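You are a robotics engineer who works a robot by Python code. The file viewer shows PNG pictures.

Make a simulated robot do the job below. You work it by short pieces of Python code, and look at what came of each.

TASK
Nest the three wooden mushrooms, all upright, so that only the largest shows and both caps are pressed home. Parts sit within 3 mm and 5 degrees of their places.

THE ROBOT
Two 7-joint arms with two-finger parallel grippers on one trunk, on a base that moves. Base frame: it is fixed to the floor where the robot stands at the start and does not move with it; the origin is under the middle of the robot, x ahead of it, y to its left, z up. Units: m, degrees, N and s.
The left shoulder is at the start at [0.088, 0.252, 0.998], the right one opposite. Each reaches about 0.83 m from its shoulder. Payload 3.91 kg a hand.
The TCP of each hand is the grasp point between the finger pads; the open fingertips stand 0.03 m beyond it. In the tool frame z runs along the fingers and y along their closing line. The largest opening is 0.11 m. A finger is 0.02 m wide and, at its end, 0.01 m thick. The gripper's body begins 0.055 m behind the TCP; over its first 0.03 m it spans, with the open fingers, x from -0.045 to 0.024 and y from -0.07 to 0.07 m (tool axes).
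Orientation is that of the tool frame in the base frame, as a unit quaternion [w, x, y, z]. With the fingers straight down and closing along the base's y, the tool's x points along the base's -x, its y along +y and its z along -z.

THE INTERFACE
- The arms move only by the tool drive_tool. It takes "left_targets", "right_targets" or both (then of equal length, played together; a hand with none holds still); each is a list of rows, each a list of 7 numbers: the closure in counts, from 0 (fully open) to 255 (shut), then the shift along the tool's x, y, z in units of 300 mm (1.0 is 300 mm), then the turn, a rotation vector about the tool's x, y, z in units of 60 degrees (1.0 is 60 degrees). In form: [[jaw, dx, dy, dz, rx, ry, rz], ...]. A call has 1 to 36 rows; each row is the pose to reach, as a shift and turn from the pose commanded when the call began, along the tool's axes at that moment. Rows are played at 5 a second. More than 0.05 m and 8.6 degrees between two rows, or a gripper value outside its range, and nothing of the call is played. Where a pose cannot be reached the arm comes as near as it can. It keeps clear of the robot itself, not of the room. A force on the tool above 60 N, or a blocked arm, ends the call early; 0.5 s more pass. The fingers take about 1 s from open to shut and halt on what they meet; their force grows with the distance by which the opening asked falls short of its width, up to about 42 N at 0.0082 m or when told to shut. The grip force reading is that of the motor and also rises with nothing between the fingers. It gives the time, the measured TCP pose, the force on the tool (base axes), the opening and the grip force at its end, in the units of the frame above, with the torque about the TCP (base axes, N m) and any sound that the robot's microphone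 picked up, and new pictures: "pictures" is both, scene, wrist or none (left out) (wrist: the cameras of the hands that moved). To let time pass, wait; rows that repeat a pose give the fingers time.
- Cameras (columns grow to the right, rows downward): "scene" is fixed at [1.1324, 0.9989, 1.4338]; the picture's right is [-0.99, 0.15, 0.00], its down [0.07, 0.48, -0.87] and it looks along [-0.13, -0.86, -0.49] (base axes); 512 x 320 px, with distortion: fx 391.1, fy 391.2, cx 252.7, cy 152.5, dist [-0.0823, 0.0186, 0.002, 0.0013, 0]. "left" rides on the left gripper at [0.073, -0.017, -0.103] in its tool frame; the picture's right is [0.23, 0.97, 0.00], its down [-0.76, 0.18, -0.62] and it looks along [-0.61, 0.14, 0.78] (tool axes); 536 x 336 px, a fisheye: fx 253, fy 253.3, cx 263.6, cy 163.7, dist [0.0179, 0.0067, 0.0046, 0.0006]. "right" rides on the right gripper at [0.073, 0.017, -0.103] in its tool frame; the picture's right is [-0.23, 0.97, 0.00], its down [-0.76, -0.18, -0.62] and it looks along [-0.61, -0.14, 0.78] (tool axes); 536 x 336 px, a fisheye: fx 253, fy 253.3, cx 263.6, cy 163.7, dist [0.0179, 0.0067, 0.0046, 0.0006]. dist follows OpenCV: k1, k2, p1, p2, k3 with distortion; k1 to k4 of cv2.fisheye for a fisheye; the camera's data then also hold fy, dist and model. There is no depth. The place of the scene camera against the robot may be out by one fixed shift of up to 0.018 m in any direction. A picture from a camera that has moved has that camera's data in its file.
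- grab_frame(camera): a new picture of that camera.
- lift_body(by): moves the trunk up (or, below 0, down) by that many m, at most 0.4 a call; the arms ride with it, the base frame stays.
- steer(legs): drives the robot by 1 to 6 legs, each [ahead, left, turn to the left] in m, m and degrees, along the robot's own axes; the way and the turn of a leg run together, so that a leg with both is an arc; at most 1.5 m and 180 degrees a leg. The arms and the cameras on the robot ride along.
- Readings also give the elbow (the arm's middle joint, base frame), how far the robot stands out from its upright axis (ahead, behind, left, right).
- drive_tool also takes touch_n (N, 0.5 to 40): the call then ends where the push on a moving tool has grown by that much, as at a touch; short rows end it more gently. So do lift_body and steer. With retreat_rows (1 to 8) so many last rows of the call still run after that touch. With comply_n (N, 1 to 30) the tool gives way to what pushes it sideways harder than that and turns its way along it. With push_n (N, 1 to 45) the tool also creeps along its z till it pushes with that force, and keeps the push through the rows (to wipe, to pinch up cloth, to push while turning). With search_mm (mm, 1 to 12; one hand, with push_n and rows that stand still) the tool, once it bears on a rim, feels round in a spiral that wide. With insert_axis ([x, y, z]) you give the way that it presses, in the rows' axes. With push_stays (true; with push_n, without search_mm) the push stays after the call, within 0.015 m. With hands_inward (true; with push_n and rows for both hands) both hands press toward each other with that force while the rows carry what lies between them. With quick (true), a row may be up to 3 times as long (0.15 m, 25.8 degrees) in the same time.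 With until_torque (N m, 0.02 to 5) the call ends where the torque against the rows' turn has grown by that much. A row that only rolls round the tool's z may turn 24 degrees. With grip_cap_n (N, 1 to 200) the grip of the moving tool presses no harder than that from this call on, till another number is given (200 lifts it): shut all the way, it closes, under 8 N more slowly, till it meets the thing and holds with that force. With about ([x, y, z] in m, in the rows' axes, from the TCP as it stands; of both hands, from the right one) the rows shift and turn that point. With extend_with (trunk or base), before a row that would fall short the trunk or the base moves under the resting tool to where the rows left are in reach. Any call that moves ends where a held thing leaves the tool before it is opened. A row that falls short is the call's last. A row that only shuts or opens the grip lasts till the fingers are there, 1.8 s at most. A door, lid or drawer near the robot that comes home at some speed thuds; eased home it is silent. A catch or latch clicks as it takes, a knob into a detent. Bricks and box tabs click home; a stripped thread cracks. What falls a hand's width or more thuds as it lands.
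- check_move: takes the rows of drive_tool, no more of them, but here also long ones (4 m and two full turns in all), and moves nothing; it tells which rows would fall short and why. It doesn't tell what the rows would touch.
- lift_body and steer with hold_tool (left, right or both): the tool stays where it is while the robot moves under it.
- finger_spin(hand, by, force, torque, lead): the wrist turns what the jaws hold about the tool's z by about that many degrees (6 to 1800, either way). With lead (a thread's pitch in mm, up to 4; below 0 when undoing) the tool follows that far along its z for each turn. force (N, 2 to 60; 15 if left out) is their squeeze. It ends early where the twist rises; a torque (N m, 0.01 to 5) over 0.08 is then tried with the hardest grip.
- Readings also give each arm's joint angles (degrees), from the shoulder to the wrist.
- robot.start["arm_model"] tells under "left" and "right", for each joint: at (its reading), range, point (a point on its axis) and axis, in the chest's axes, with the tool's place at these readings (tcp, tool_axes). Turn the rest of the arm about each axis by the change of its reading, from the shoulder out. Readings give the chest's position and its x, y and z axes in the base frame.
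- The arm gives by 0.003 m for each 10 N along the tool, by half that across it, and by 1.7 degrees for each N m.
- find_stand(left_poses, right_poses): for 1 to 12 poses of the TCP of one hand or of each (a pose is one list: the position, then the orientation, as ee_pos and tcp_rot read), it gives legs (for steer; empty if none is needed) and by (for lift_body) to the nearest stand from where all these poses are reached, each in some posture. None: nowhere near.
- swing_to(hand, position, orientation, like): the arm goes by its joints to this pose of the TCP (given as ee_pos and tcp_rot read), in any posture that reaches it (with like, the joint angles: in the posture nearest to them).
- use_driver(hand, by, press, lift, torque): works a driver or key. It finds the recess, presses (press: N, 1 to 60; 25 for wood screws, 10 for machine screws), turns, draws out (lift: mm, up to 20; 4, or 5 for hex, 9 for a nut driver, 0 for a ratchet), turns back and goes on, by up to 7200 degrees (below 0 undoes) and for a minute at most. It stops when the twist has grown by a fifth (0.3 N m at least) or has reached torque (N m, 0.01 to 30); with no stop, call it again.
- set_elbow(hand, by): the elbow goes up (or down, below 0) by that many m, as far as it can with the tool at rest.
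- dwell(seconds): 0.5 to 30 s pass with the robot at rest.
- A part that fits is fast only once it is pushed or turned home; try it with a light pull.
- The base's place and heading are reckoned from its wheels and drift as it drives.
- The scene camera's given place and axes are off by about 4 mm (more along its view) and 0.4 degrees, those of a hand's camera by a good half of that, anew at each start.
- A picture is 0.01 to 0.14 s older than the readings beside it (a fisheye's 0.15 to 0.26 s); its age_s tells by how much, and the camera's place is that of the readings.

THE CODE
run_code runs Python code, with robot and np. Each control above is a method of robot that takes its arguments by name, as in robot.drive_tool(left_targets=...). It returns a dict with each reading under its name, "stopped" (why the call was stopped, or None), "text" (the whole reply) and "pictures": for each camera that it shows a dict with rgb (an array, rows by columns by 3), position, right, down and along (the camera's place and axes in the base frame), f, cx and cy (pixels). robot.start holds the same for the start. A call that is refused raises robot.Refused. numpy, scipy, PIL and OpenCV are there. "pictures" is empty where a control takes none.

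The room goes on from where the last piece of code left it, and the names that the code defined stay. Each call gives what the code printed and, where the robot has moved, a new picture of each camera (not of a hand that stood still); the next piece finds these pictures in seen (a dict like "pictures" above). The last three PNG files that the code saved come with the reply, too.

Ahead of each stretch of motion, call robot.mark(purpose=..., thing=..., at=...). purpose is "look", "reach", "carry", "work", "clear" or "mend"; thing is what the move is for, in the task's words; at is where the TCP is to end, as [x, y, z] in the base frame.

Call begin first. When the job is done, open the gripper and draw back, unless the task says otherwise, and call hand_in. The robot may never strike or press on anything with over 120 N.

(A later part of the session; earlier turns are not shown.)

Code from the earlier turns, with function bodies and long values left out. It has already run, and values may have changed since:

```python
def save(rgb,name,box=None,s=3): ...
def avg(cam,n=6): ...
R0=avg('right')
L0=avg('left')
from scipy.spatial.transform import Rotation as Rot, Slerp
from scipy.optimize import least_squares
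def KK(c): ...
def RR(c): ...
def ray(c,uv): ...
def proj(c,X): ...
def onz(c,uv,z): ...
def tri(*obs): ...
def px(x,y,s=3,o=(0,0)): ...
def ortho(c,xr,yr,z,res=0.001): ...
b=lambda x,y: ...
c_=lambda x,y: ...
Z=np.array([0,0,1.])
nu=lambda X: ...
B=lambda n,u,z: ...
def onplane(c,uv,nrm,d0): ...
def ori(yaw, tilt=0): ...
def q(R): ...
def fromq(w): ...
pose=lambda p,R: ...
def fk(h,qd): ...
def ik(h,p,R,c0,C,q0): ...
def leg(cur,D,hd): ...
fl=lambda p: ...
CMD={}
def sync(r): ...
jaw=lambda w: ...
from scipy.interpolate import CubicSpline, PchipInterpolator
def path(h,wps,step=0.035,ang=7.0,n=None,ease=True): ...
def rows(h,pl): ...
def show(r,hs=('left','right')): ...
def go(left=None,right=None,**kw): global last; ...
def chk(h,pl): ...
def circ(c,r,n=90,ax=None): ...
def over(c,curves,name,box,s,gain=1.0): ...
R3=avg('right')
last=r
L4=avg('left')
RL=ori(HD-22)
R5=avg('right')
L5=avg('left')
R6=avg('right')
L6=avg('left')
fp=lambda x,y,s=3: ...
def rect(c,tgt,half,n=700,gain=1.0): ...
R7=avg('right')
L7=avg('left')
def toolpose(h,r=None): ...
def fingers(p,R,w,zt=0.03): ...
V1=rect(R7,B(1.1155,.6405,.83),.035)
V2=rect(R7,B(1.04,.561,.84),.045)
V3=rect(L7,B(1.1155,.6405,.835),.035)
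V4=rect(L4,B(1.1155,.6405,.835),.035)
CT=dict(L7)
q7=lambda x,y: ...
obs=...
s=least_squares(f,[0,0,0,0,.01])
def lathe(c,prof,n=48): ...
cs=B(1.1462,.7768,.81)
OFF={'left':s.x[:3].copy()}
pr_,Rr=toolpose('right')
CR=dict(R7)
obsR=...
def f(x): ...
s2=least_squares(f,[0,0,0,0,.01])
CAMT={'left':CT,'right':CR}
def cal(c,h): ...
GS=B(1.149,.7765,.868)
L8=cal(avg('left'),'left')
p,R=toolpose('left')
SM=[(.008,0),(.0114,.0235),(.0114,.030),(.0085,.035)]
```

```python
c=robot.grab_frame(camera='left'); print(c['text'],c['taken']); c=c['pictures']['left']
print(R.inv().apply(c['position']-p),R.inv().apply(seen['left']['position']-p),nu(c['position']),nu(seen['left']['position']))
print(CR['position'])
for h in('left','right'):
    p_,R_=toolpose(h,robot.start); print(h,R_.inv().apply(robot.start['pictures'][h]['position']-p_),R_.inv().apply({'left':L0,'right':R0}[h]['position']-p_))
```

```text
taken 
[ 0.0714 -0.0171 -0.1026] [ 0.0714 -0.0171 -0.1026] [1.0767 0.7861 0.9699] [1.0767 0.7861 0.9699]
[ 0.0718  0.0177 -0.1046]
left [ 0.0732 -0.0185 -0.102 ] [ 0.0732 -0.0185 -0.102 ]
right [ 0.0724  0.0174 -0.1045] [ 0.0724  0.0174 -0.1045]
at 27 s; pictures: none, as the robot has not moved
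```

```python
MNT={}
for h,sg in(('left',-1),('right',1)):
    a=np.radians(13.22)*sg; pt=np.radians(38.52)
    rad=np.array([np.cos(a),np.sin(a),0]); al=-np.sin(pt)*rad+np.cos(pt)*Z; rt=np.array([-np.sin(a),np.cos(a),0]); dn=np.cross(al,rt)
    MNT[h]=dict(L7); MNT[h].update(position=.075*rad-.103*Z,right=rt,down=dn,along=al)
for h,ob in(('left',obs),('right',obsR)):
    def f(x): return np.concatenate([proj(MNT[h],np.array([s[0]*x[4],s[1]*(w/2+x[3]),.03])+x[:3])-uv for s,w,uv in ob]+[[(x[3]-.0005)*2000]])
    s2=least_squares(f,[0,0,0,0,.01]); OFF[h]=s2.x[:3].copy(); print(h,s2.x*1000)
def cal(c,h):
    d=dict(c); Rt=RR(c)@RR(MNT[h]).T; d['tp']=c['position']-Rt@MNT[h]['position']; d['tR']=Rot.from_matrix(Rt); d['position']=c['position']-Rt@OFF[h]; return d
def cam(h,n=6): return cal(avg(h,n),h)
L8=cam('left'); L7c=cal(L7,'left'); L4c=cal(L4,'left'); R6c=cal(R6,'right'); R7c=cal(R7,'right')
for n,c in dict(L4=L4c,L7=L7c,L8=L8,R3=cal(R3,'right'),R5=cal(R5,'right'),R6=R6c,R7=R7c).items(): print(n,nu(c['tp']),nu(c['tR'].as_matrix()[:,2]))
uv8=px(597,348,9,(200,80))
X,e=tri((L4c,px(769,173)),(L7c,q7(674,217)),(L8,uv8)); print(nu(X),e)
X,e=tri((L4c,px(769,173)),(L7c,q7(674,217)),(L8,uv8),(R6c,fp(262,587))); print(nu(X),e, L8['tR'].inv().apply(onz(L8,uv8,X[2])-L8['tp']))
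def fingers(c,w,zt=0.03,hw=.0093):
    p,R=c['tp'],c['tR']; out=[]
    for s in(-1,1):
        zz=np.linspace(-.03,zt,25)
        out.append(np.vstack([p+R.apply(np.c_[np.full(25,x),np.full(25,s*w/2),zz]) for x in(-hw,hw)]+[p+R.apply(np.c_[np.linspace(-hw,hw,11),np.full(11,s*w/2),np.full(11,zt)]),p+R.apply(np.c_[np.full(11,hw),s*(w/2+np.linspace(0,.008,11)),np.full(11,zt)])]))
    return out
over(L8,lathe(X-.0275*Z,SM)+fingers(L8,last['left_gripper_width']),'a.png',(200,80,340,190),7,1.2)
V=rect(L8,B(1.117,.64,.835),.035); save(V['rgb'],'b.png',s=1)
```

```text
left [ 2.0123 -0.6909  1.0727  0.5664  9.2826]
right [ 0.6695 -1.3129 -0.7949  0.4459  9.483 ]
L4 [1.1347 0.7893 1.079 ] [-0.0017  0.001  -1.    ]
L7 [1.1455 0.7745 0.9235] [-0.0026 -0.0003 -1.    ]
L8 [1.1504 0.7743 0.8666] [-0.0042 -0.0013 -1.    ]
R3 [1.3508 0.1376 0.8384] [ 0.47   -0.4757 -0.7435]
R5 [1.0308 0.5603 0.8546] [ 0.6607  0.09   -0.7452]
R6 [1.0321 0.5598 0.851 ] [ 0.6616  0.0881 -0.7447]
R7 [0.9525 0.5543 0.9028] [ 0.6687  0.1905 -0.7187]
[1.1495 0.7763 0.837 ] [array([-0.4,  0.2]), array([ 0.5, -0.3]), array([0.4, 0.1])]
[1.1489 0.7761 0.8396] [array([-0.7,  0.2]), array([0.2, 0.2]), array([-0. ,  1.3]), array([ 1. , -0.7])] [0.0028 0.0009 0.027 ]
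at 27 s; pictures: a.png, b.png
```

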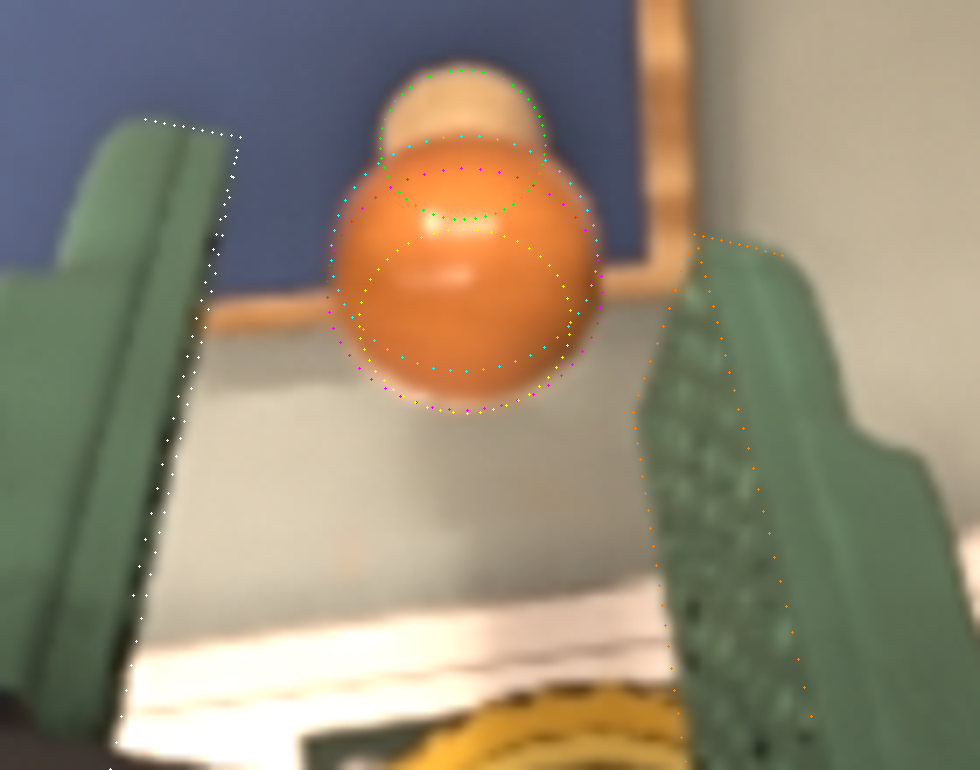

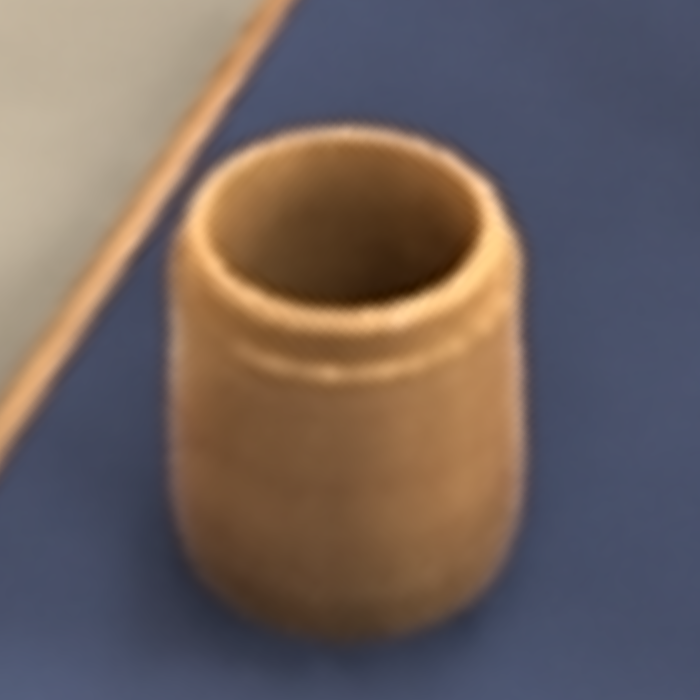

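```python
V8=V
GS2=GS+RL.apply([.0015,.001,0])
r=go(left=[(GS2,RL,jaw(.033)),(GS2,RL,255)],grip_cap_n=8)
L9=cam('left'); print(nu(L9['tp']))
over(L9,lathe(X-.0275*Z,SM)+fingers(L9,last['left_gripper_width']),'a.png',(200,80,340,190),7,1.2)
```

```text
t 28.8 stopped: None
left nuz [1.1476 0.7764 0.8679] z [-0.004   0.0001 -1.    ] y [ 0.3757  0.9267 -0.0014] F [-0.4 -0.3  0. ] T [0.02, -0.01, -0.02] w 0.0218 g 12.0 
   q [125.0, 32.5, -97.8, 88.7, 93.3, -84.1, 55.6] elbow [1.0538 1.07   1.0908]
["left joints allow a turn about the tool's z of: [220.0, -130.0]"]
[1.1489 0.7759 0.8677]
at 29 s; pictures: scene, left, a.png
```

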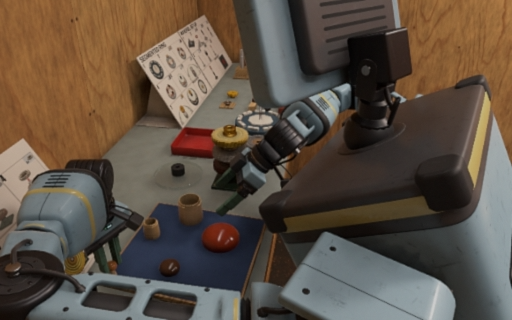

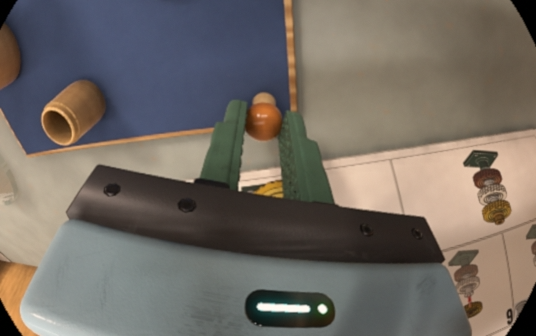

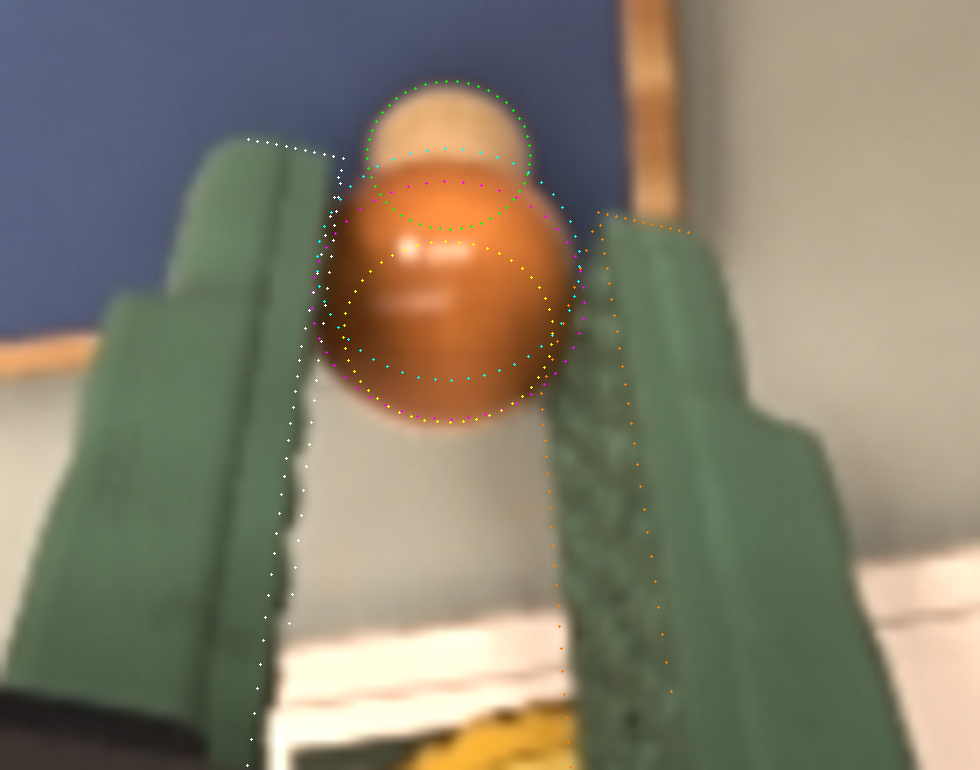

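```python
def recal(V,c): d=dict(V); d['position']=c['position']; return d
M,e=tri((recal(V3,L7c),[355,241]),(recal(V4,L4c),[360,277]),(V8,[344,226]),(recal(V1,R7c),[380,120])); print(nu(M),e)
m=nu(M)
robot.mark(purpose='carry',thing='smallest mushroom',at=fl(B(m[0],m[1],.885)))
r=go(left=path('left',[(GS2+B(-.002,-.008,.035),None,None),(B(1.132,.71,.93),None,None),(B(m[0],m[1]+.001,.921),None,None)],step=0.02))
L10=cam('left');R10=cam('right'); print(nu(L10['tp']))
over(L10,[circ(M,.0128),circ(M,.015)]+lathe(L10['tp']+L10['tR'].apply([-.0005,0,.0557]),SM),'a.png',(215,50,315,150),9,1.2)
V=rect(R10,M+.02*Z,.05); over(V,[circ(M,.015)]+lathe(L10['tp']+L10['tR'].apply([-.0005,0,.0557]),SM)+fingers(L10,.022),'b.png',(0,0,700,700),1.3)
```

```text
[1.1172 0.6401 0.8523] [array([-0.5,  1.1]), array([-5.5, -2.4]), array([  3. , -12.4]), array([-8.6, 10. ])]
t 31.5 stopped: None
left nuz [1.1163 0.6385 0.9187] z [-0.004   0.0001 -1.    ] y [ 0.3733  0.9277 -0.0014] F [-0.2  0.7 -0.5] T [-0.02, -0.01, -0.02] w 0.0218 g 8.7 
   q [127.9, 9.6, -94.6, 68.9, 97.4, -89.0, 58.8] elbow [1.0359 0.9378 1.1101]
["left joints allow a turn about the tool's z of: [230.0, -110.0]"]
[1.1177 0.6384 0.9184]
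at 31 s; pictures: scene, left, a.png, b.png
```

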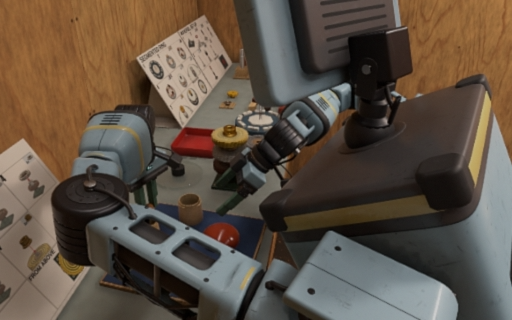

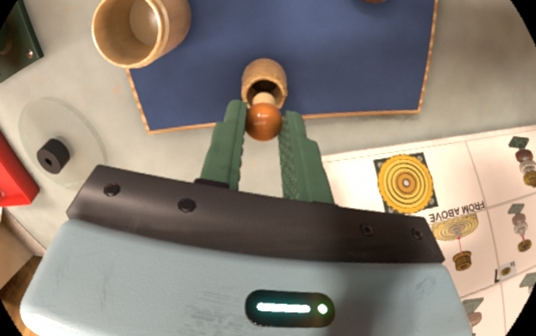

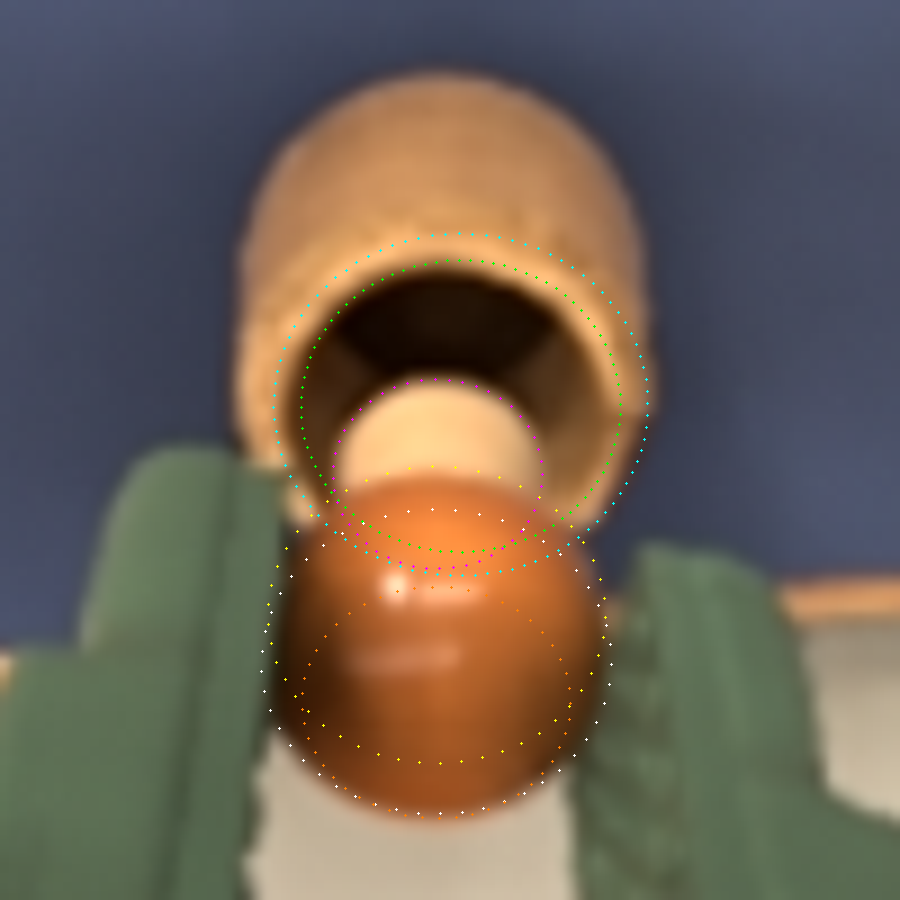

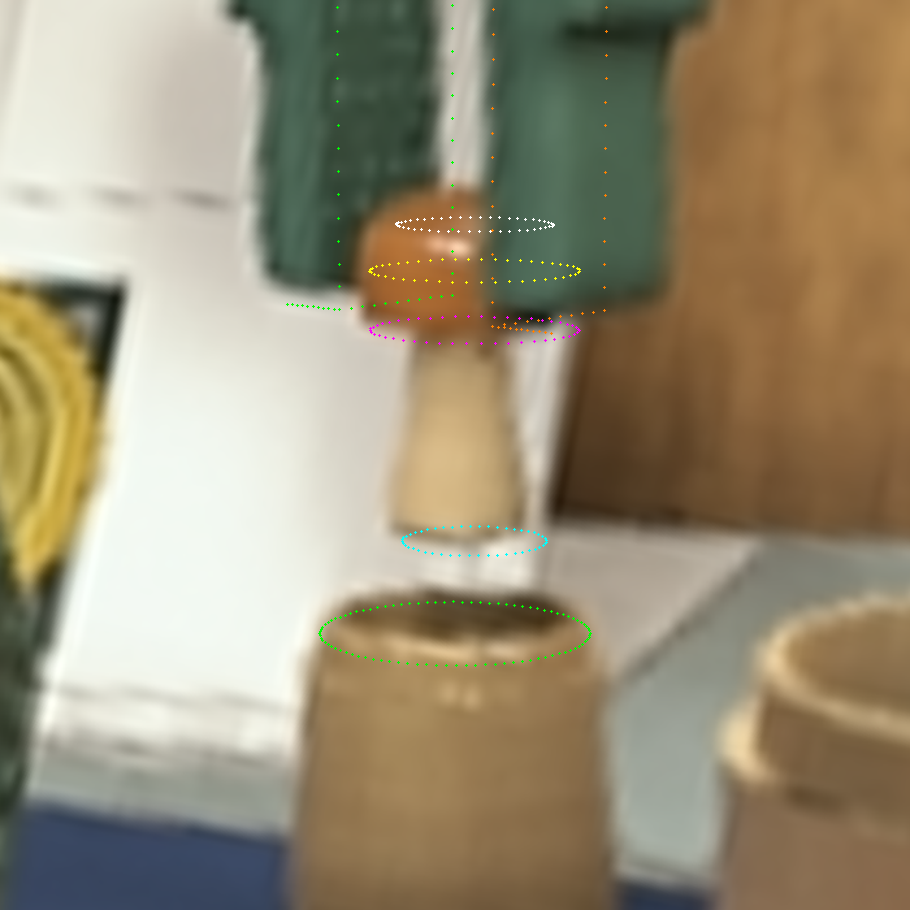

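```python
r=go(left=path('left',[(CMD['left'][0]+B(-.0005,.0004,-.0335),None,None)],step=0.005),touch_n=2.5)
L11=cam('left');R11=cam('right'); print(nu(L11['tp']))
over(L11,[circ(M,.0128),circ(M,.015)],'a.png',(215,60,315,160),9,1.2)
V=rect(R11,M,.04); save(V['rgb'],'b.png',s=1.3)
```

```text
t 33.6 stopped: None
left nuz [1.1172 0.6395 0.8868] z [-0.002   0.0001 -1.    ] y [ 0.3757  0.9267 -0.0007] F [ 0.3 -0.   0.3] T [0.03, -0.01, 0.02] w 0.0218 g 8.8 
   q [126.1, 9.9, -97.1, 69.8, 96.7, -85.6, 59.1] elbow [1.0392 0.9365 1.0975]
["left joints allow a turn about the tool's z of: [230.0, -110.0]"]
[1.1169 0.6401 0.8867]
at 34 s; pictures: scene, left, a.png, b.png
```

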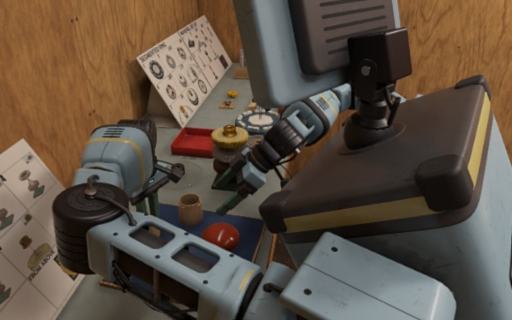

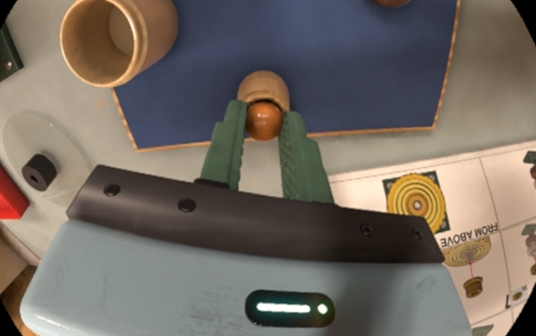

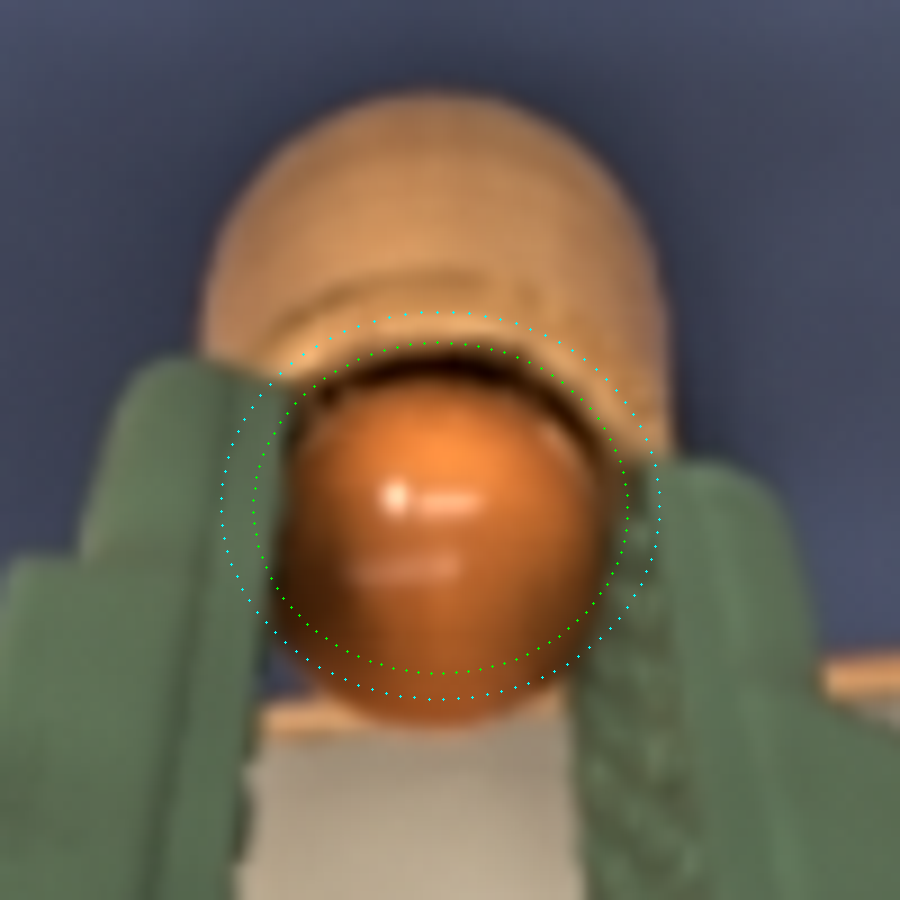

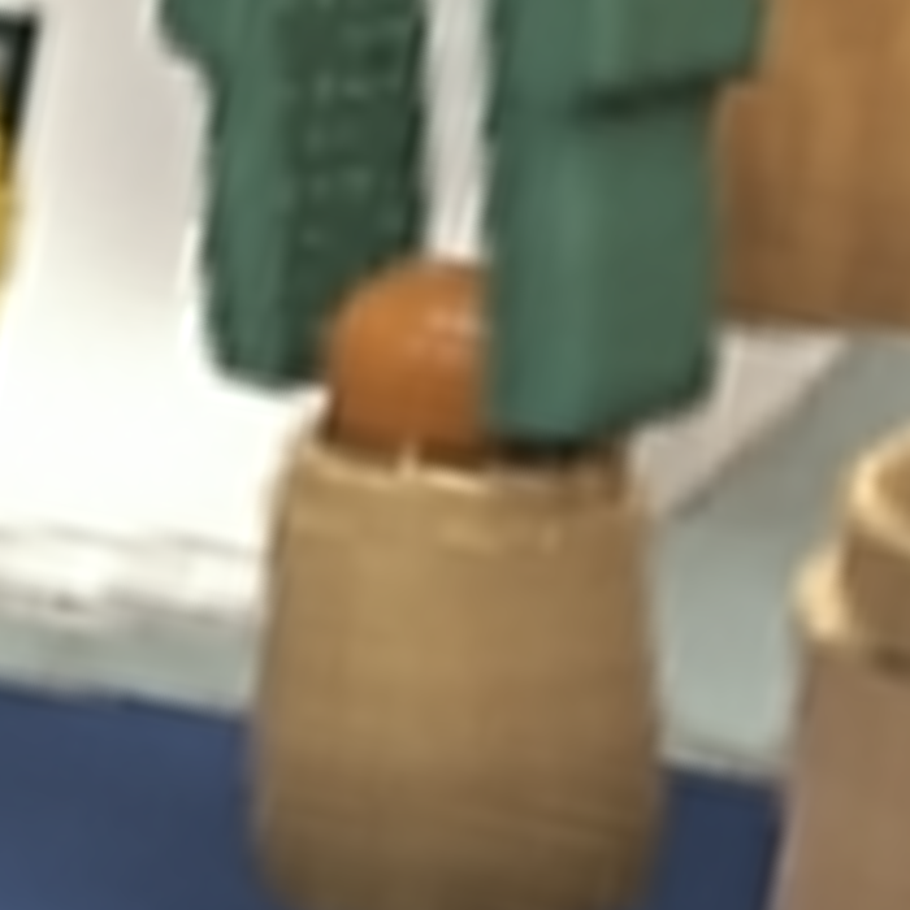

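```python
p1=CMD['left'][0]-0.002*Z
r=go(left=[(p1,RL,255),(p1,RL,255),(p1,RL,jaw(.03))])
L12=cam('left');R12=cam('right'); print(nu(L12['tp']))
over(L12,[circ(M,.0128),circ(M,.015)]+lathe(M-.037*Z,SM[2:]),'a.png',(215,60,315,160),9,1.2)
V=rect(R12,M,.04); save(V['rgb'],'b.png',s=1)
BR=[(.0215,0),(.022,.008),(.019,.0135),(.012,.018)]
for c,uv in((R6c,fp(150,762)),(R7c,fp(404,781))): print(nu(onz(c,uv,.8205)))
X,e=tri((R6c,fp(150,762)),(R7c,fp(404,781))); print(nu(X),e)
over(L12,lathe(B(1.036,.740,.812),BR),'c.png',(350,0,430,40),9,1.2)
```

```text
t 35.0 stopped: None
left nuz [1.1168 0.6405 0.8844] z [-0.002   0.0001 -1.    ] y [ 0.3757  0.9267 -0.0007] F [-0.4 -0.1  0.5] T [0.0, 0.03, 0.03] w 0.0296 g 0.0 
   q [125.9, 9.9, -97.1, 69.7, 96.5, -85.5, 59.1] elbow [1.039  0.9372 1.0921]
["left joints allow a turn about the tool's z of: [230.0, -110.0]"]
[1.1172 0.6394 0.8838]
[1.0346 0.7295 0.8205]
[1.0336 0.7315 0.8205]
[1.0409 0.7383 0.8171] [array([ 0. , -0.5]), array([-0.1,  0.4])]
at 35 s; pictures: scene, left, a.png, b.png, c.png
```

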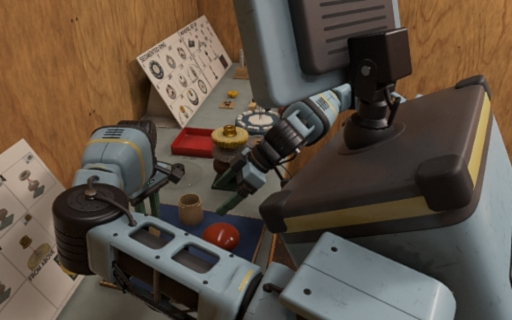

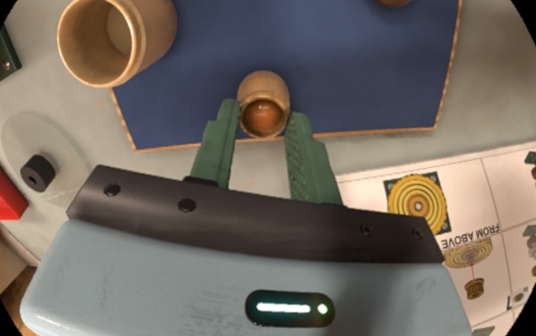

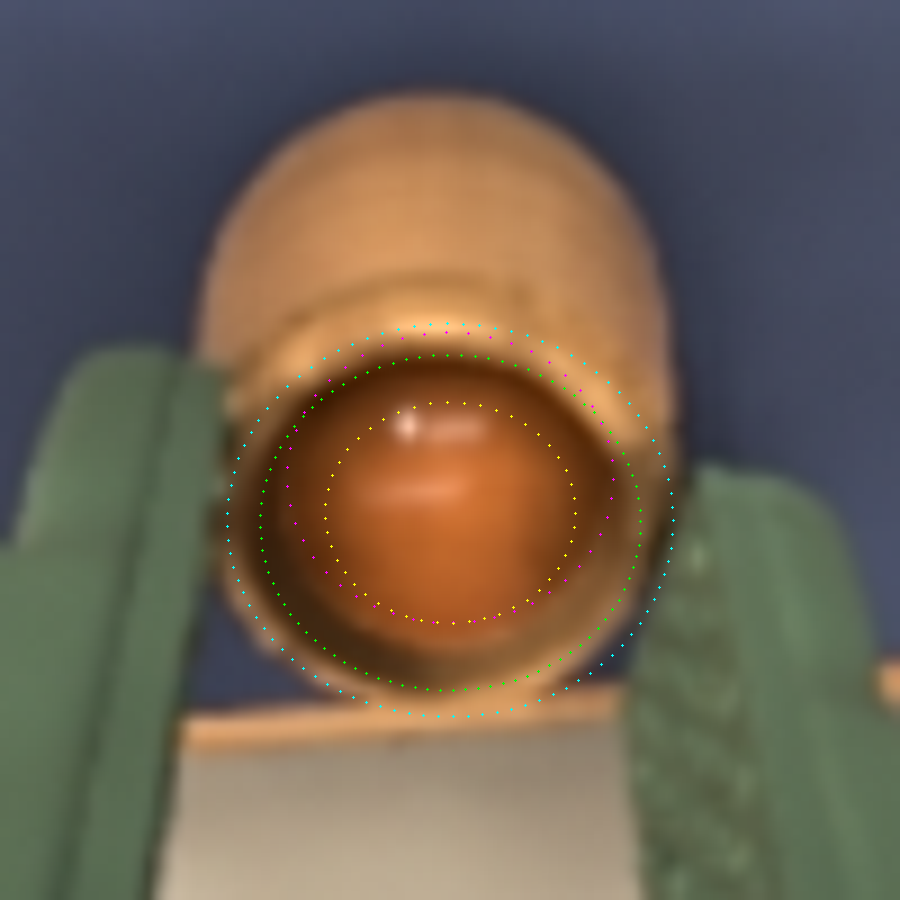

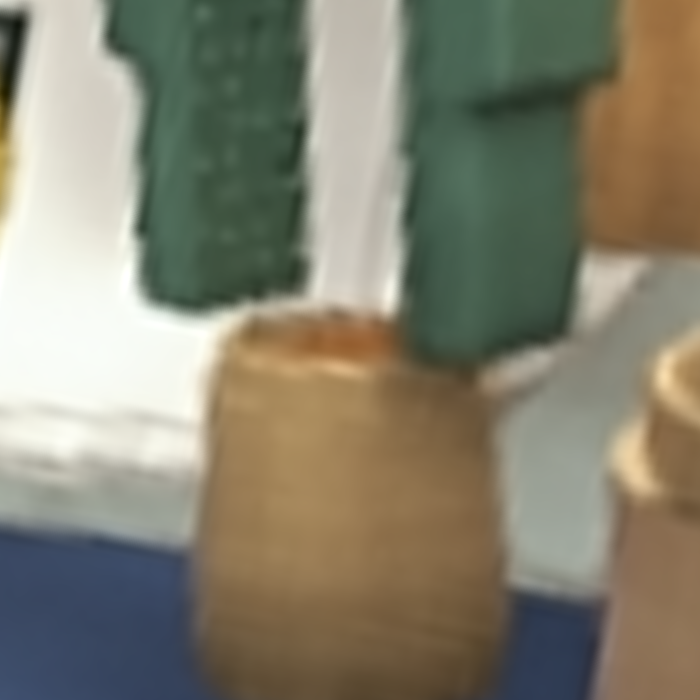

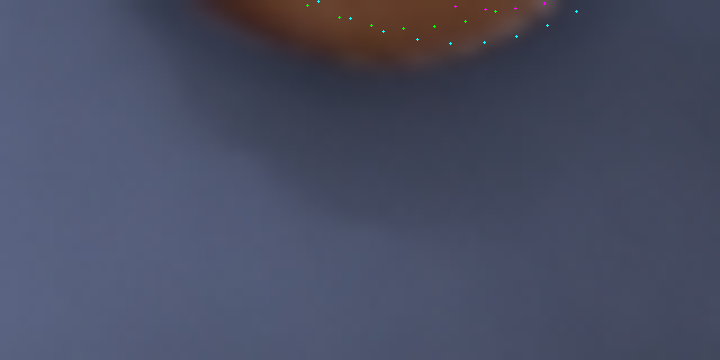

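```python
MC=CMD['left'][0].copy()
robot.mark(purpose='reach',thing='cap of the middle mushroom',at=fl(B(1.037,.735,.845)))
r=go(left=path('left',[(MC+B(-.003,.004,.018),None,jaw(.036)),(B(1.07,.695,.908),None,jaw(.055)),(B(1.037,.735,.878),None,jaw(.062))],step=0.02))
L13=cam('left');R13=cam('right'); print(nu(L13['tp']))
over(L13,lathe(B(1.037,.734,.812),BR)+fingers(L13,last['left_gripper_width']),'a.png',(190,40,350,170),7,1.2)
V=rect(R13,B(1.037,.734,.83),.05); over(V,lathe(B(1.037,.734,.812),BR),'b.png',(0,0,700,700),1)
```

```text
t 37.2 stopped: None
left nuz [1.0369 0.7331 0.8779] z [-0.0039  0.0021 -1.    ] y [0.3733 0.9277 0.0005] F [ 0.3 -0.3  0.6] T [-0.01, 0.02, 0.0] w 0.0617 g 0.0 
   q [125.7, 27.4, -97.5, 104.9, 92.8, -83.8, 76.9] elbow [1.055  1.0396 1.0975]
["left joints allow a turn about the tool's z of: [240.0, -90.0]"]
[1.0361 0.7333 0.8783]
at 37 s; pictures: scene, left, a.png, b.png
```

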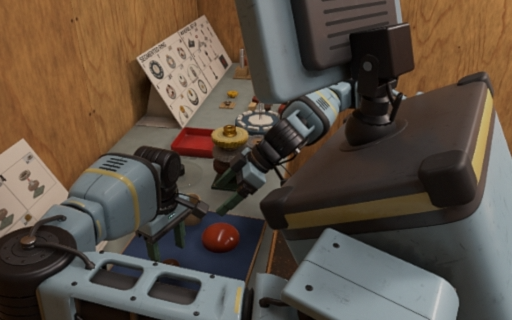

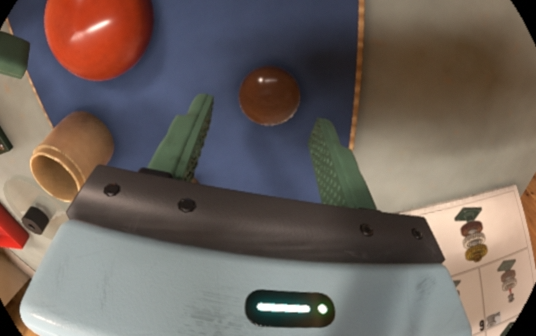

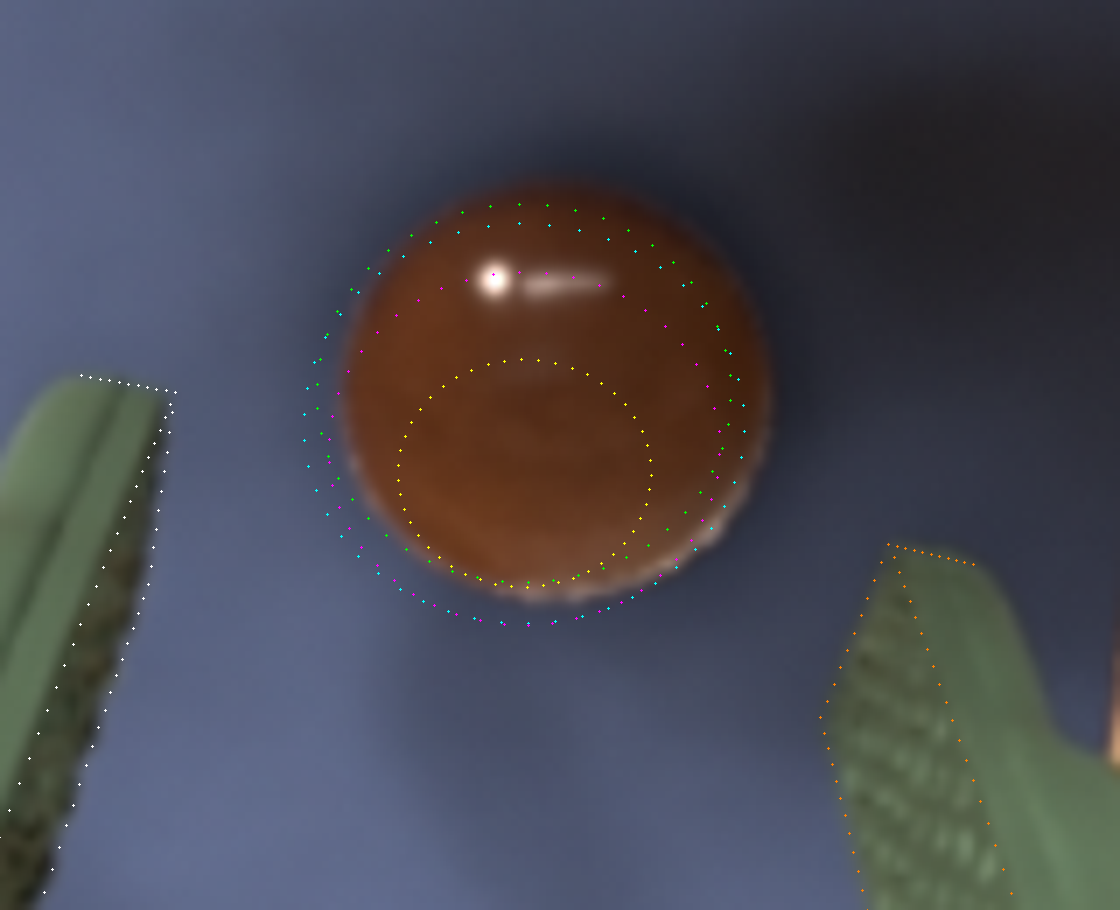

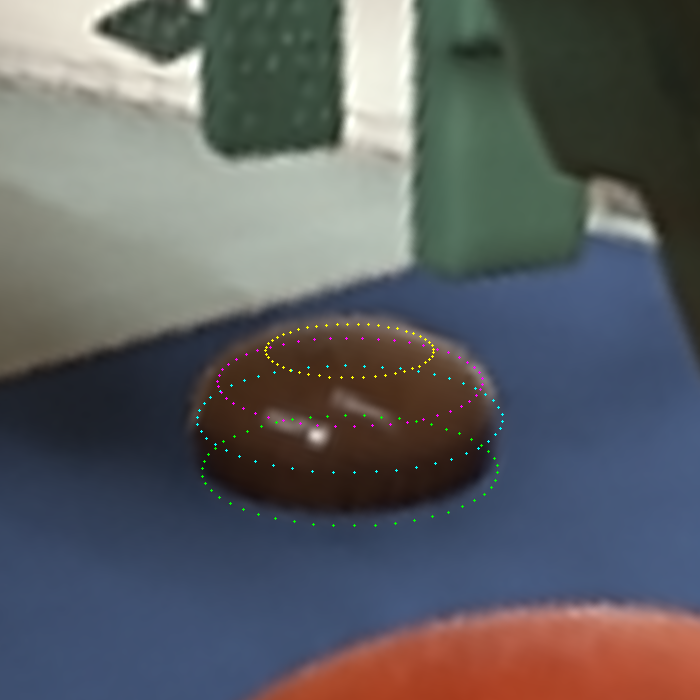

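```python
Xb=onz(L13,px(558,390,7,(190,40)),.8175); print(nu(Xb), nu(onz(L13,px(525,414,7,(190,40)),.8175)))
d=Xb-L13['tp']; d[2]=.8447-L13['tp'][2]; GB=CMD['left'][0]+d+B(0,-.0007,0); print(nu(GB))
r=go(left=path('left',[(GB,None,jaw(.056))],step=0.011))
L14=cam('left');R14=cam('right'); print(nu(L14['tp']))
over(L14,lathe(Xb-.0055*Z,BR)+fingers(L14,last['left_gripper_width']),'a.png',(190,60,350,190),7,1.2)
V=rect(R14,B(1.037,.734,.83),.05); save(V['rgb'],'b.png',s=1)
```

```text
[1.0339 0.7379 0.8175] [1.036  0.7343 0.8175]
[1.0348 0.7389 0.8444]
t 38.4 stopped: None
left nuz [1.0337 0.7357 0.8449] z [-0.0059  0.0042 -1.    ] y [0.3733 0.9277 0.0017] F [ 0.6 -0.   1.1] T [-0.03, 0.03, -0.01] w 0.0555 g 0.1 
   q [122.4, 27.4, -99.2, 105.2, 89.2, -81.5, 77.5] elbow [1.0532 1.0382 1.0825]
["left joints allow a turn about the tool's z of: [250.0, -90.0]"]
[1.0339 0.7359 0.8446]
at 38 s; pictures: scene, left, a.png, b.png
```

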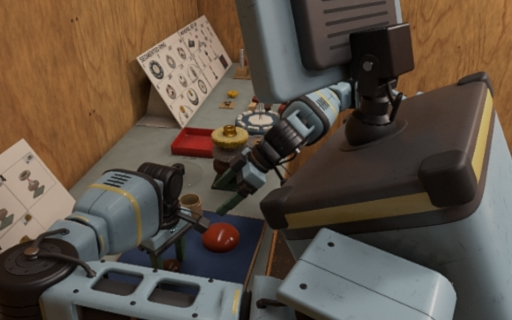

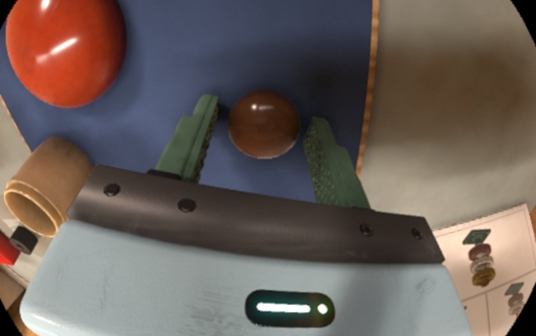

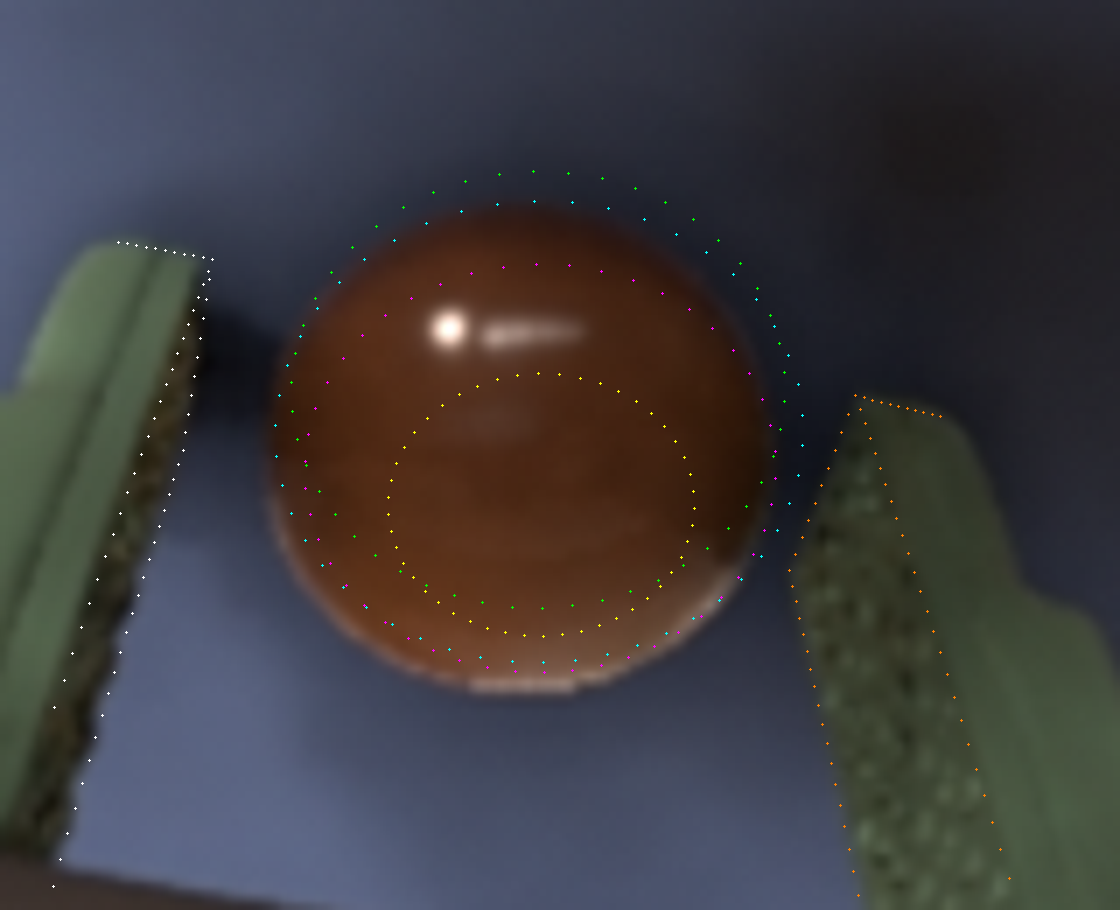

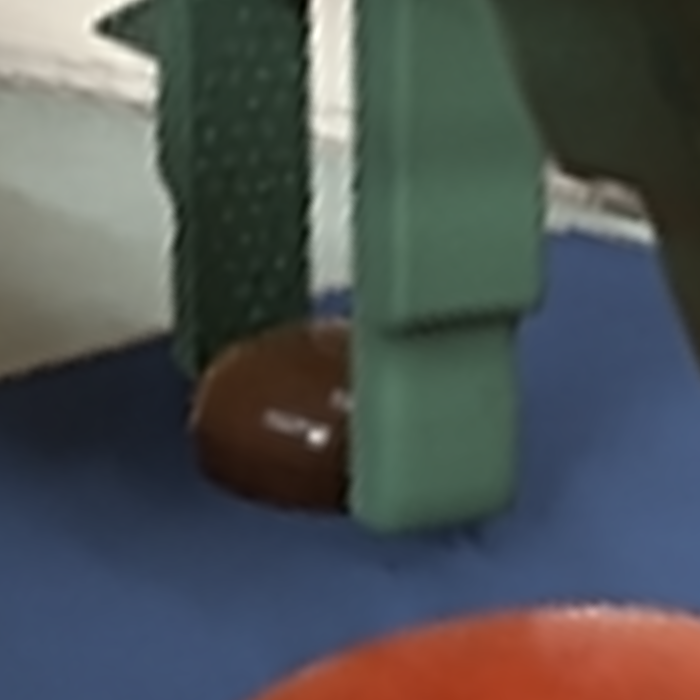

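```python
print(L14['tR'].inv().apply(onz(L14,px(521,448,7,(190,60)),.8177)-L14['tp']))
GB2=GB+RL.apply([-.0012,0,0])
r=go(left=[(GB2,RL,jaw(.051)),(GB2,RL,255)],grip_cap_n=36)
L15=cam('left');R15=cam('right')
robot.mark(purpose='carry',thing='cap of the middle mushroom',at=fl(B(1.117,.64,.885)))
HV=np.r_[MC[:2],.899]+B(0,.001,0)
r=go(left=path('left',[(GB2+B(.004,-.005,.028),None,None),(B(1.07,.695,.903),None,None),(HV,None,None)],step=0.02))
L16=cam('left');R16=cam('right'); print(nu(L16['tp']))
over(L16,lathe(L16['tp']+L16['tR'].apply([0,0,.0325]),BR)+[circ(M-.034*Z,.0185)],'a.png',(200,45,330,175),7,1.2)
V=rect(R16,M+.008*Z,.04); save(V['rgb'],'b.png',s=1.3)
```

```text
[-0.0009  0.0007  0.0269]
t 39.4 stopped: None
left nuz [1.0352 0.7369 0.8443] z [-0.0021 -0.0039 -1.    ] y [ 0.3733  0.9277 -0.0044] F [-1.3  0.2 -0.2] T [0.03, 0.02, -0.03] w 0.0423 g 33.8 
   q [122.3, 27.7, -99.1, 105.3, 88.9, -81.3, 77.4] elbow [1.0545 1.0396 1.0835]
["left joints allow a turn about the tool's z of: [250.0, -90.0]"]
t 41.8 stopped: None
left nuz [1.117  0.6406 0.8984] z [-0.0061 -0.0038 -1.    ] y [ 0.3733  0.9277 -0.0058] F [-0.3  0.4 -0.4] T [0.0, 0.01, 0.03] w 0.0423 g 32.8 
   q [124.6, 10.1, -94.4, 69.7, 94.9, -87.5, 59.1] elbow [1.0375 0.9399 1.1003]
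["left joints allow a turn about the tool's z of: [230.0, -110.0]"]
[1.1164 0.6401 0.8986]
at 42 s; pictures: scene, left, a.png, b.png
```

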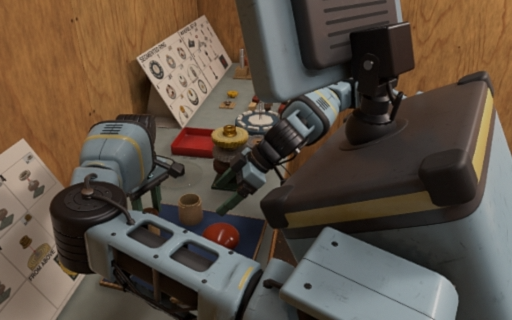

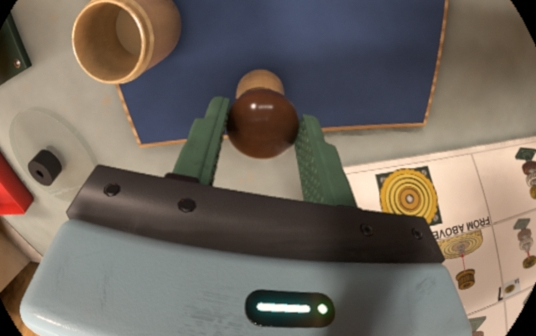

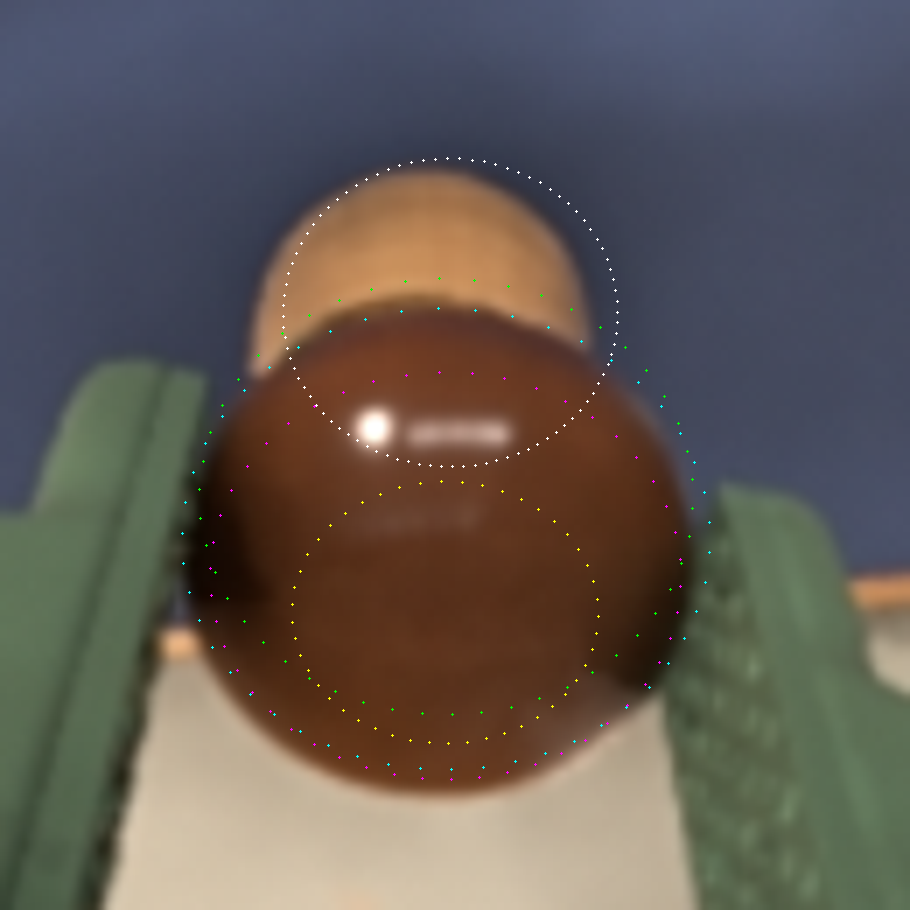

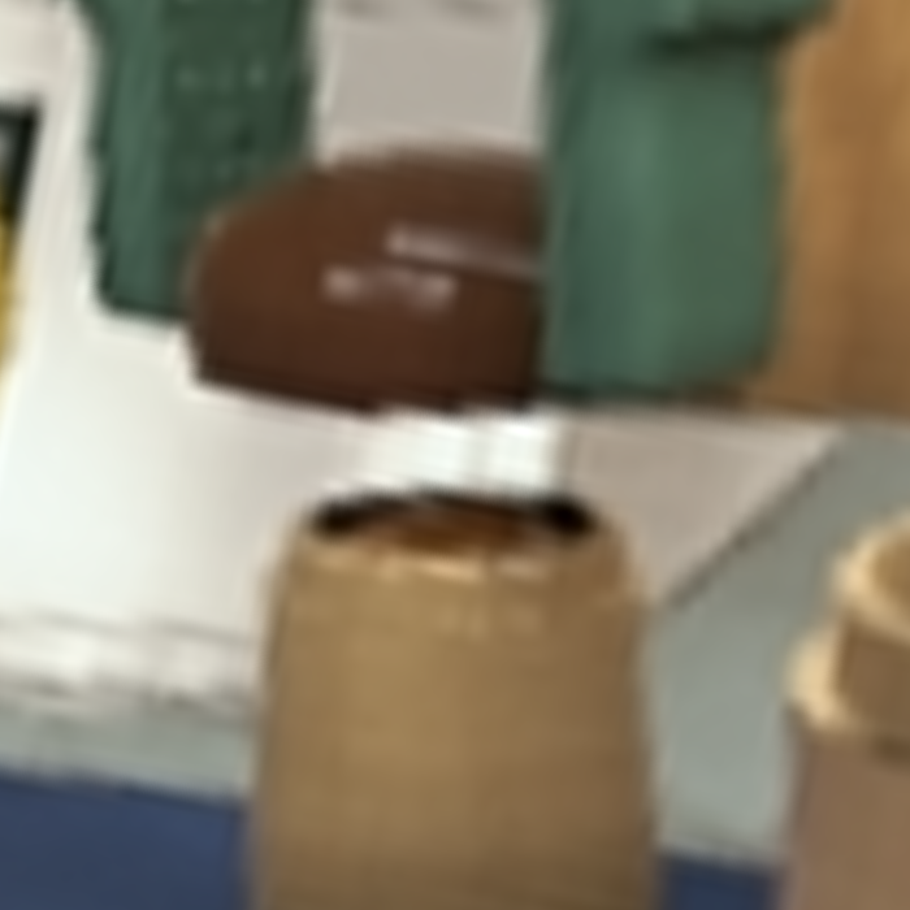

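```python
from scipy.ndimage import map_coordinates, gaussian_filter1d
def edges(c,cen,angs,r0,r1):
    out=[]
    for a in np.radians(angs):
        rr=np.arange(r0,r1,.1); xy=np.array(cen)[:,None]+np.array([np.cos(a),np.sin(a)])[:,None]*rr
        v=np.stack([map_coordinates(c['rgb'][...,k],[xy[1],xy[0]],order=3) for k in range(3)],1)
        g=np.linalg.norm(gaussian_filter1d(v,4,axis=0,order=1),axis=1); i=np.argmax(g[3:-3])+3; out.append(xy[:,i])
    return np.array(out)
def sil(c,uv,cen,prof):
    pr=np.array(prof); zs=np.linspace(pr[0,1],pr[-1,1],60); rs=PchipInterpolator(pr[:,1],pr[:,0])(zs); d=ray(c,uv)
    t=(cen[2]+zs[None]-c['position'][2])/d[:,2:3]; P=c['position'][:2]+t[...,None]*d[:,None,:2]
    return (np.linalg.norm(P-cen[:2],axis=2)-rs).min(1)
def fit(c,uv,z,prof,x0,free_r=False):
    s=least_squares(lambda x:1000*(sil(c,uv,B(x[0],x[1],z),prof)-(x[2] if free_r else 0)),[x0[0],x0[1],0],loss='soft_l1',f_scale=.2); return s.x,np.round(np.median(np.abs(s.fun)),2)
MID=[(.0160,0),(.0178,.004),(.0184,.011),(.0180,.022),(.0167,.0345)]
BRP=[(.0208,0),(.0215,.003),(.0215,.0085),(.0195,.0135),(.0125,.018),(.001,.0205)]
RIM=[(.0128,0),(.0128,.0001)]
for n,c,cen,rr in(('L10',L10,px(447,410,9,(215,50)),(14,20)),('L12',L12,px(445,520,9,(215,60)),(18,24))):
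    a=fit(c,edges(c,cen,np.r_[170:370:6] if n=='L10' else np.r_[100:330:6],*rr),M[2],RIM,m,True)
    cb=proj(c,B(*a[0][:2],.825)); R_=np.linalg.norm(proj(c,B(a[0][0],a[0][1]+.0184,.825))-cb)
    print(n,'rim',a,'body',fit(c,edges(c,cb,np.r_[190:355:5],R_-2,R_+6),.8115,MID,m),nu(c['tp']))
c=L16; cb=px(420,335,7,(200,45)); print('stem',fit(c,edges(c,cb,np.r_[185:355:5],21,28),.8115,MID,m))
cb=px(439,553,7,(200,45)); e=edges(c,cb,np.r_[40:150:5,205:335:5],31,40); print('cap',fit(c,e,c['tp'][2]-.0325,BRP,m,True),nu(c['tp']))
for n,c in(('L13',L13),('L14',L14),('L15',L15)):
    cb={'L13':px(558,390,7,(190,40))}.get(n,px(521,448,7,(190,60))); R_=30 if n=='L13' else 35.5
    a=fit(c,edges(c,cb,np.r_[40:150:5,205:335:5],R_-4,R_+4),.812,BRP,[1.035,.737],True); print(n,a,nu(c['tp']))
```

```text
L10 rim (array([1.1178, 0.6387, 0.0001]), np.float64(0.07)) body (array([1.1166, 0.6387, 0.    ]), np.float64(0.05)) [1.1177 0.6384 0.9184]
L12 rim (array([1.117 , 0.6392, 0.0003]), np.float64(0.18)) body (array([1.1158, 0.6391, 0.    ]), np.float64(0.08)) [1.1172 0.6394 0.8838]
stem (array([1.1183, 0.6369, 0.    ]), np.float64(0.07))
cap (array([ 1.1174,  0.6387, -0.0002]), np.float64(0.2)) [1.1164 0.6401 0.8986]
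L13 (array([ 1.0344,  0.7378, -0.0004]), np.float64(0.16)) [1.0361 0.7333 0.8783]
L14 (array([ 1.0358,  0.736 , -0.0003]), np.float64(0.22)) [1.0339 0.7359 0.8446]
L15 (array([ 1.0369,  0.7344, -0.0001]), np.float64(0.23)) [1.0351 0.7351 0.8444]
at 42 s; pictures: none, as the robot has not moved
```

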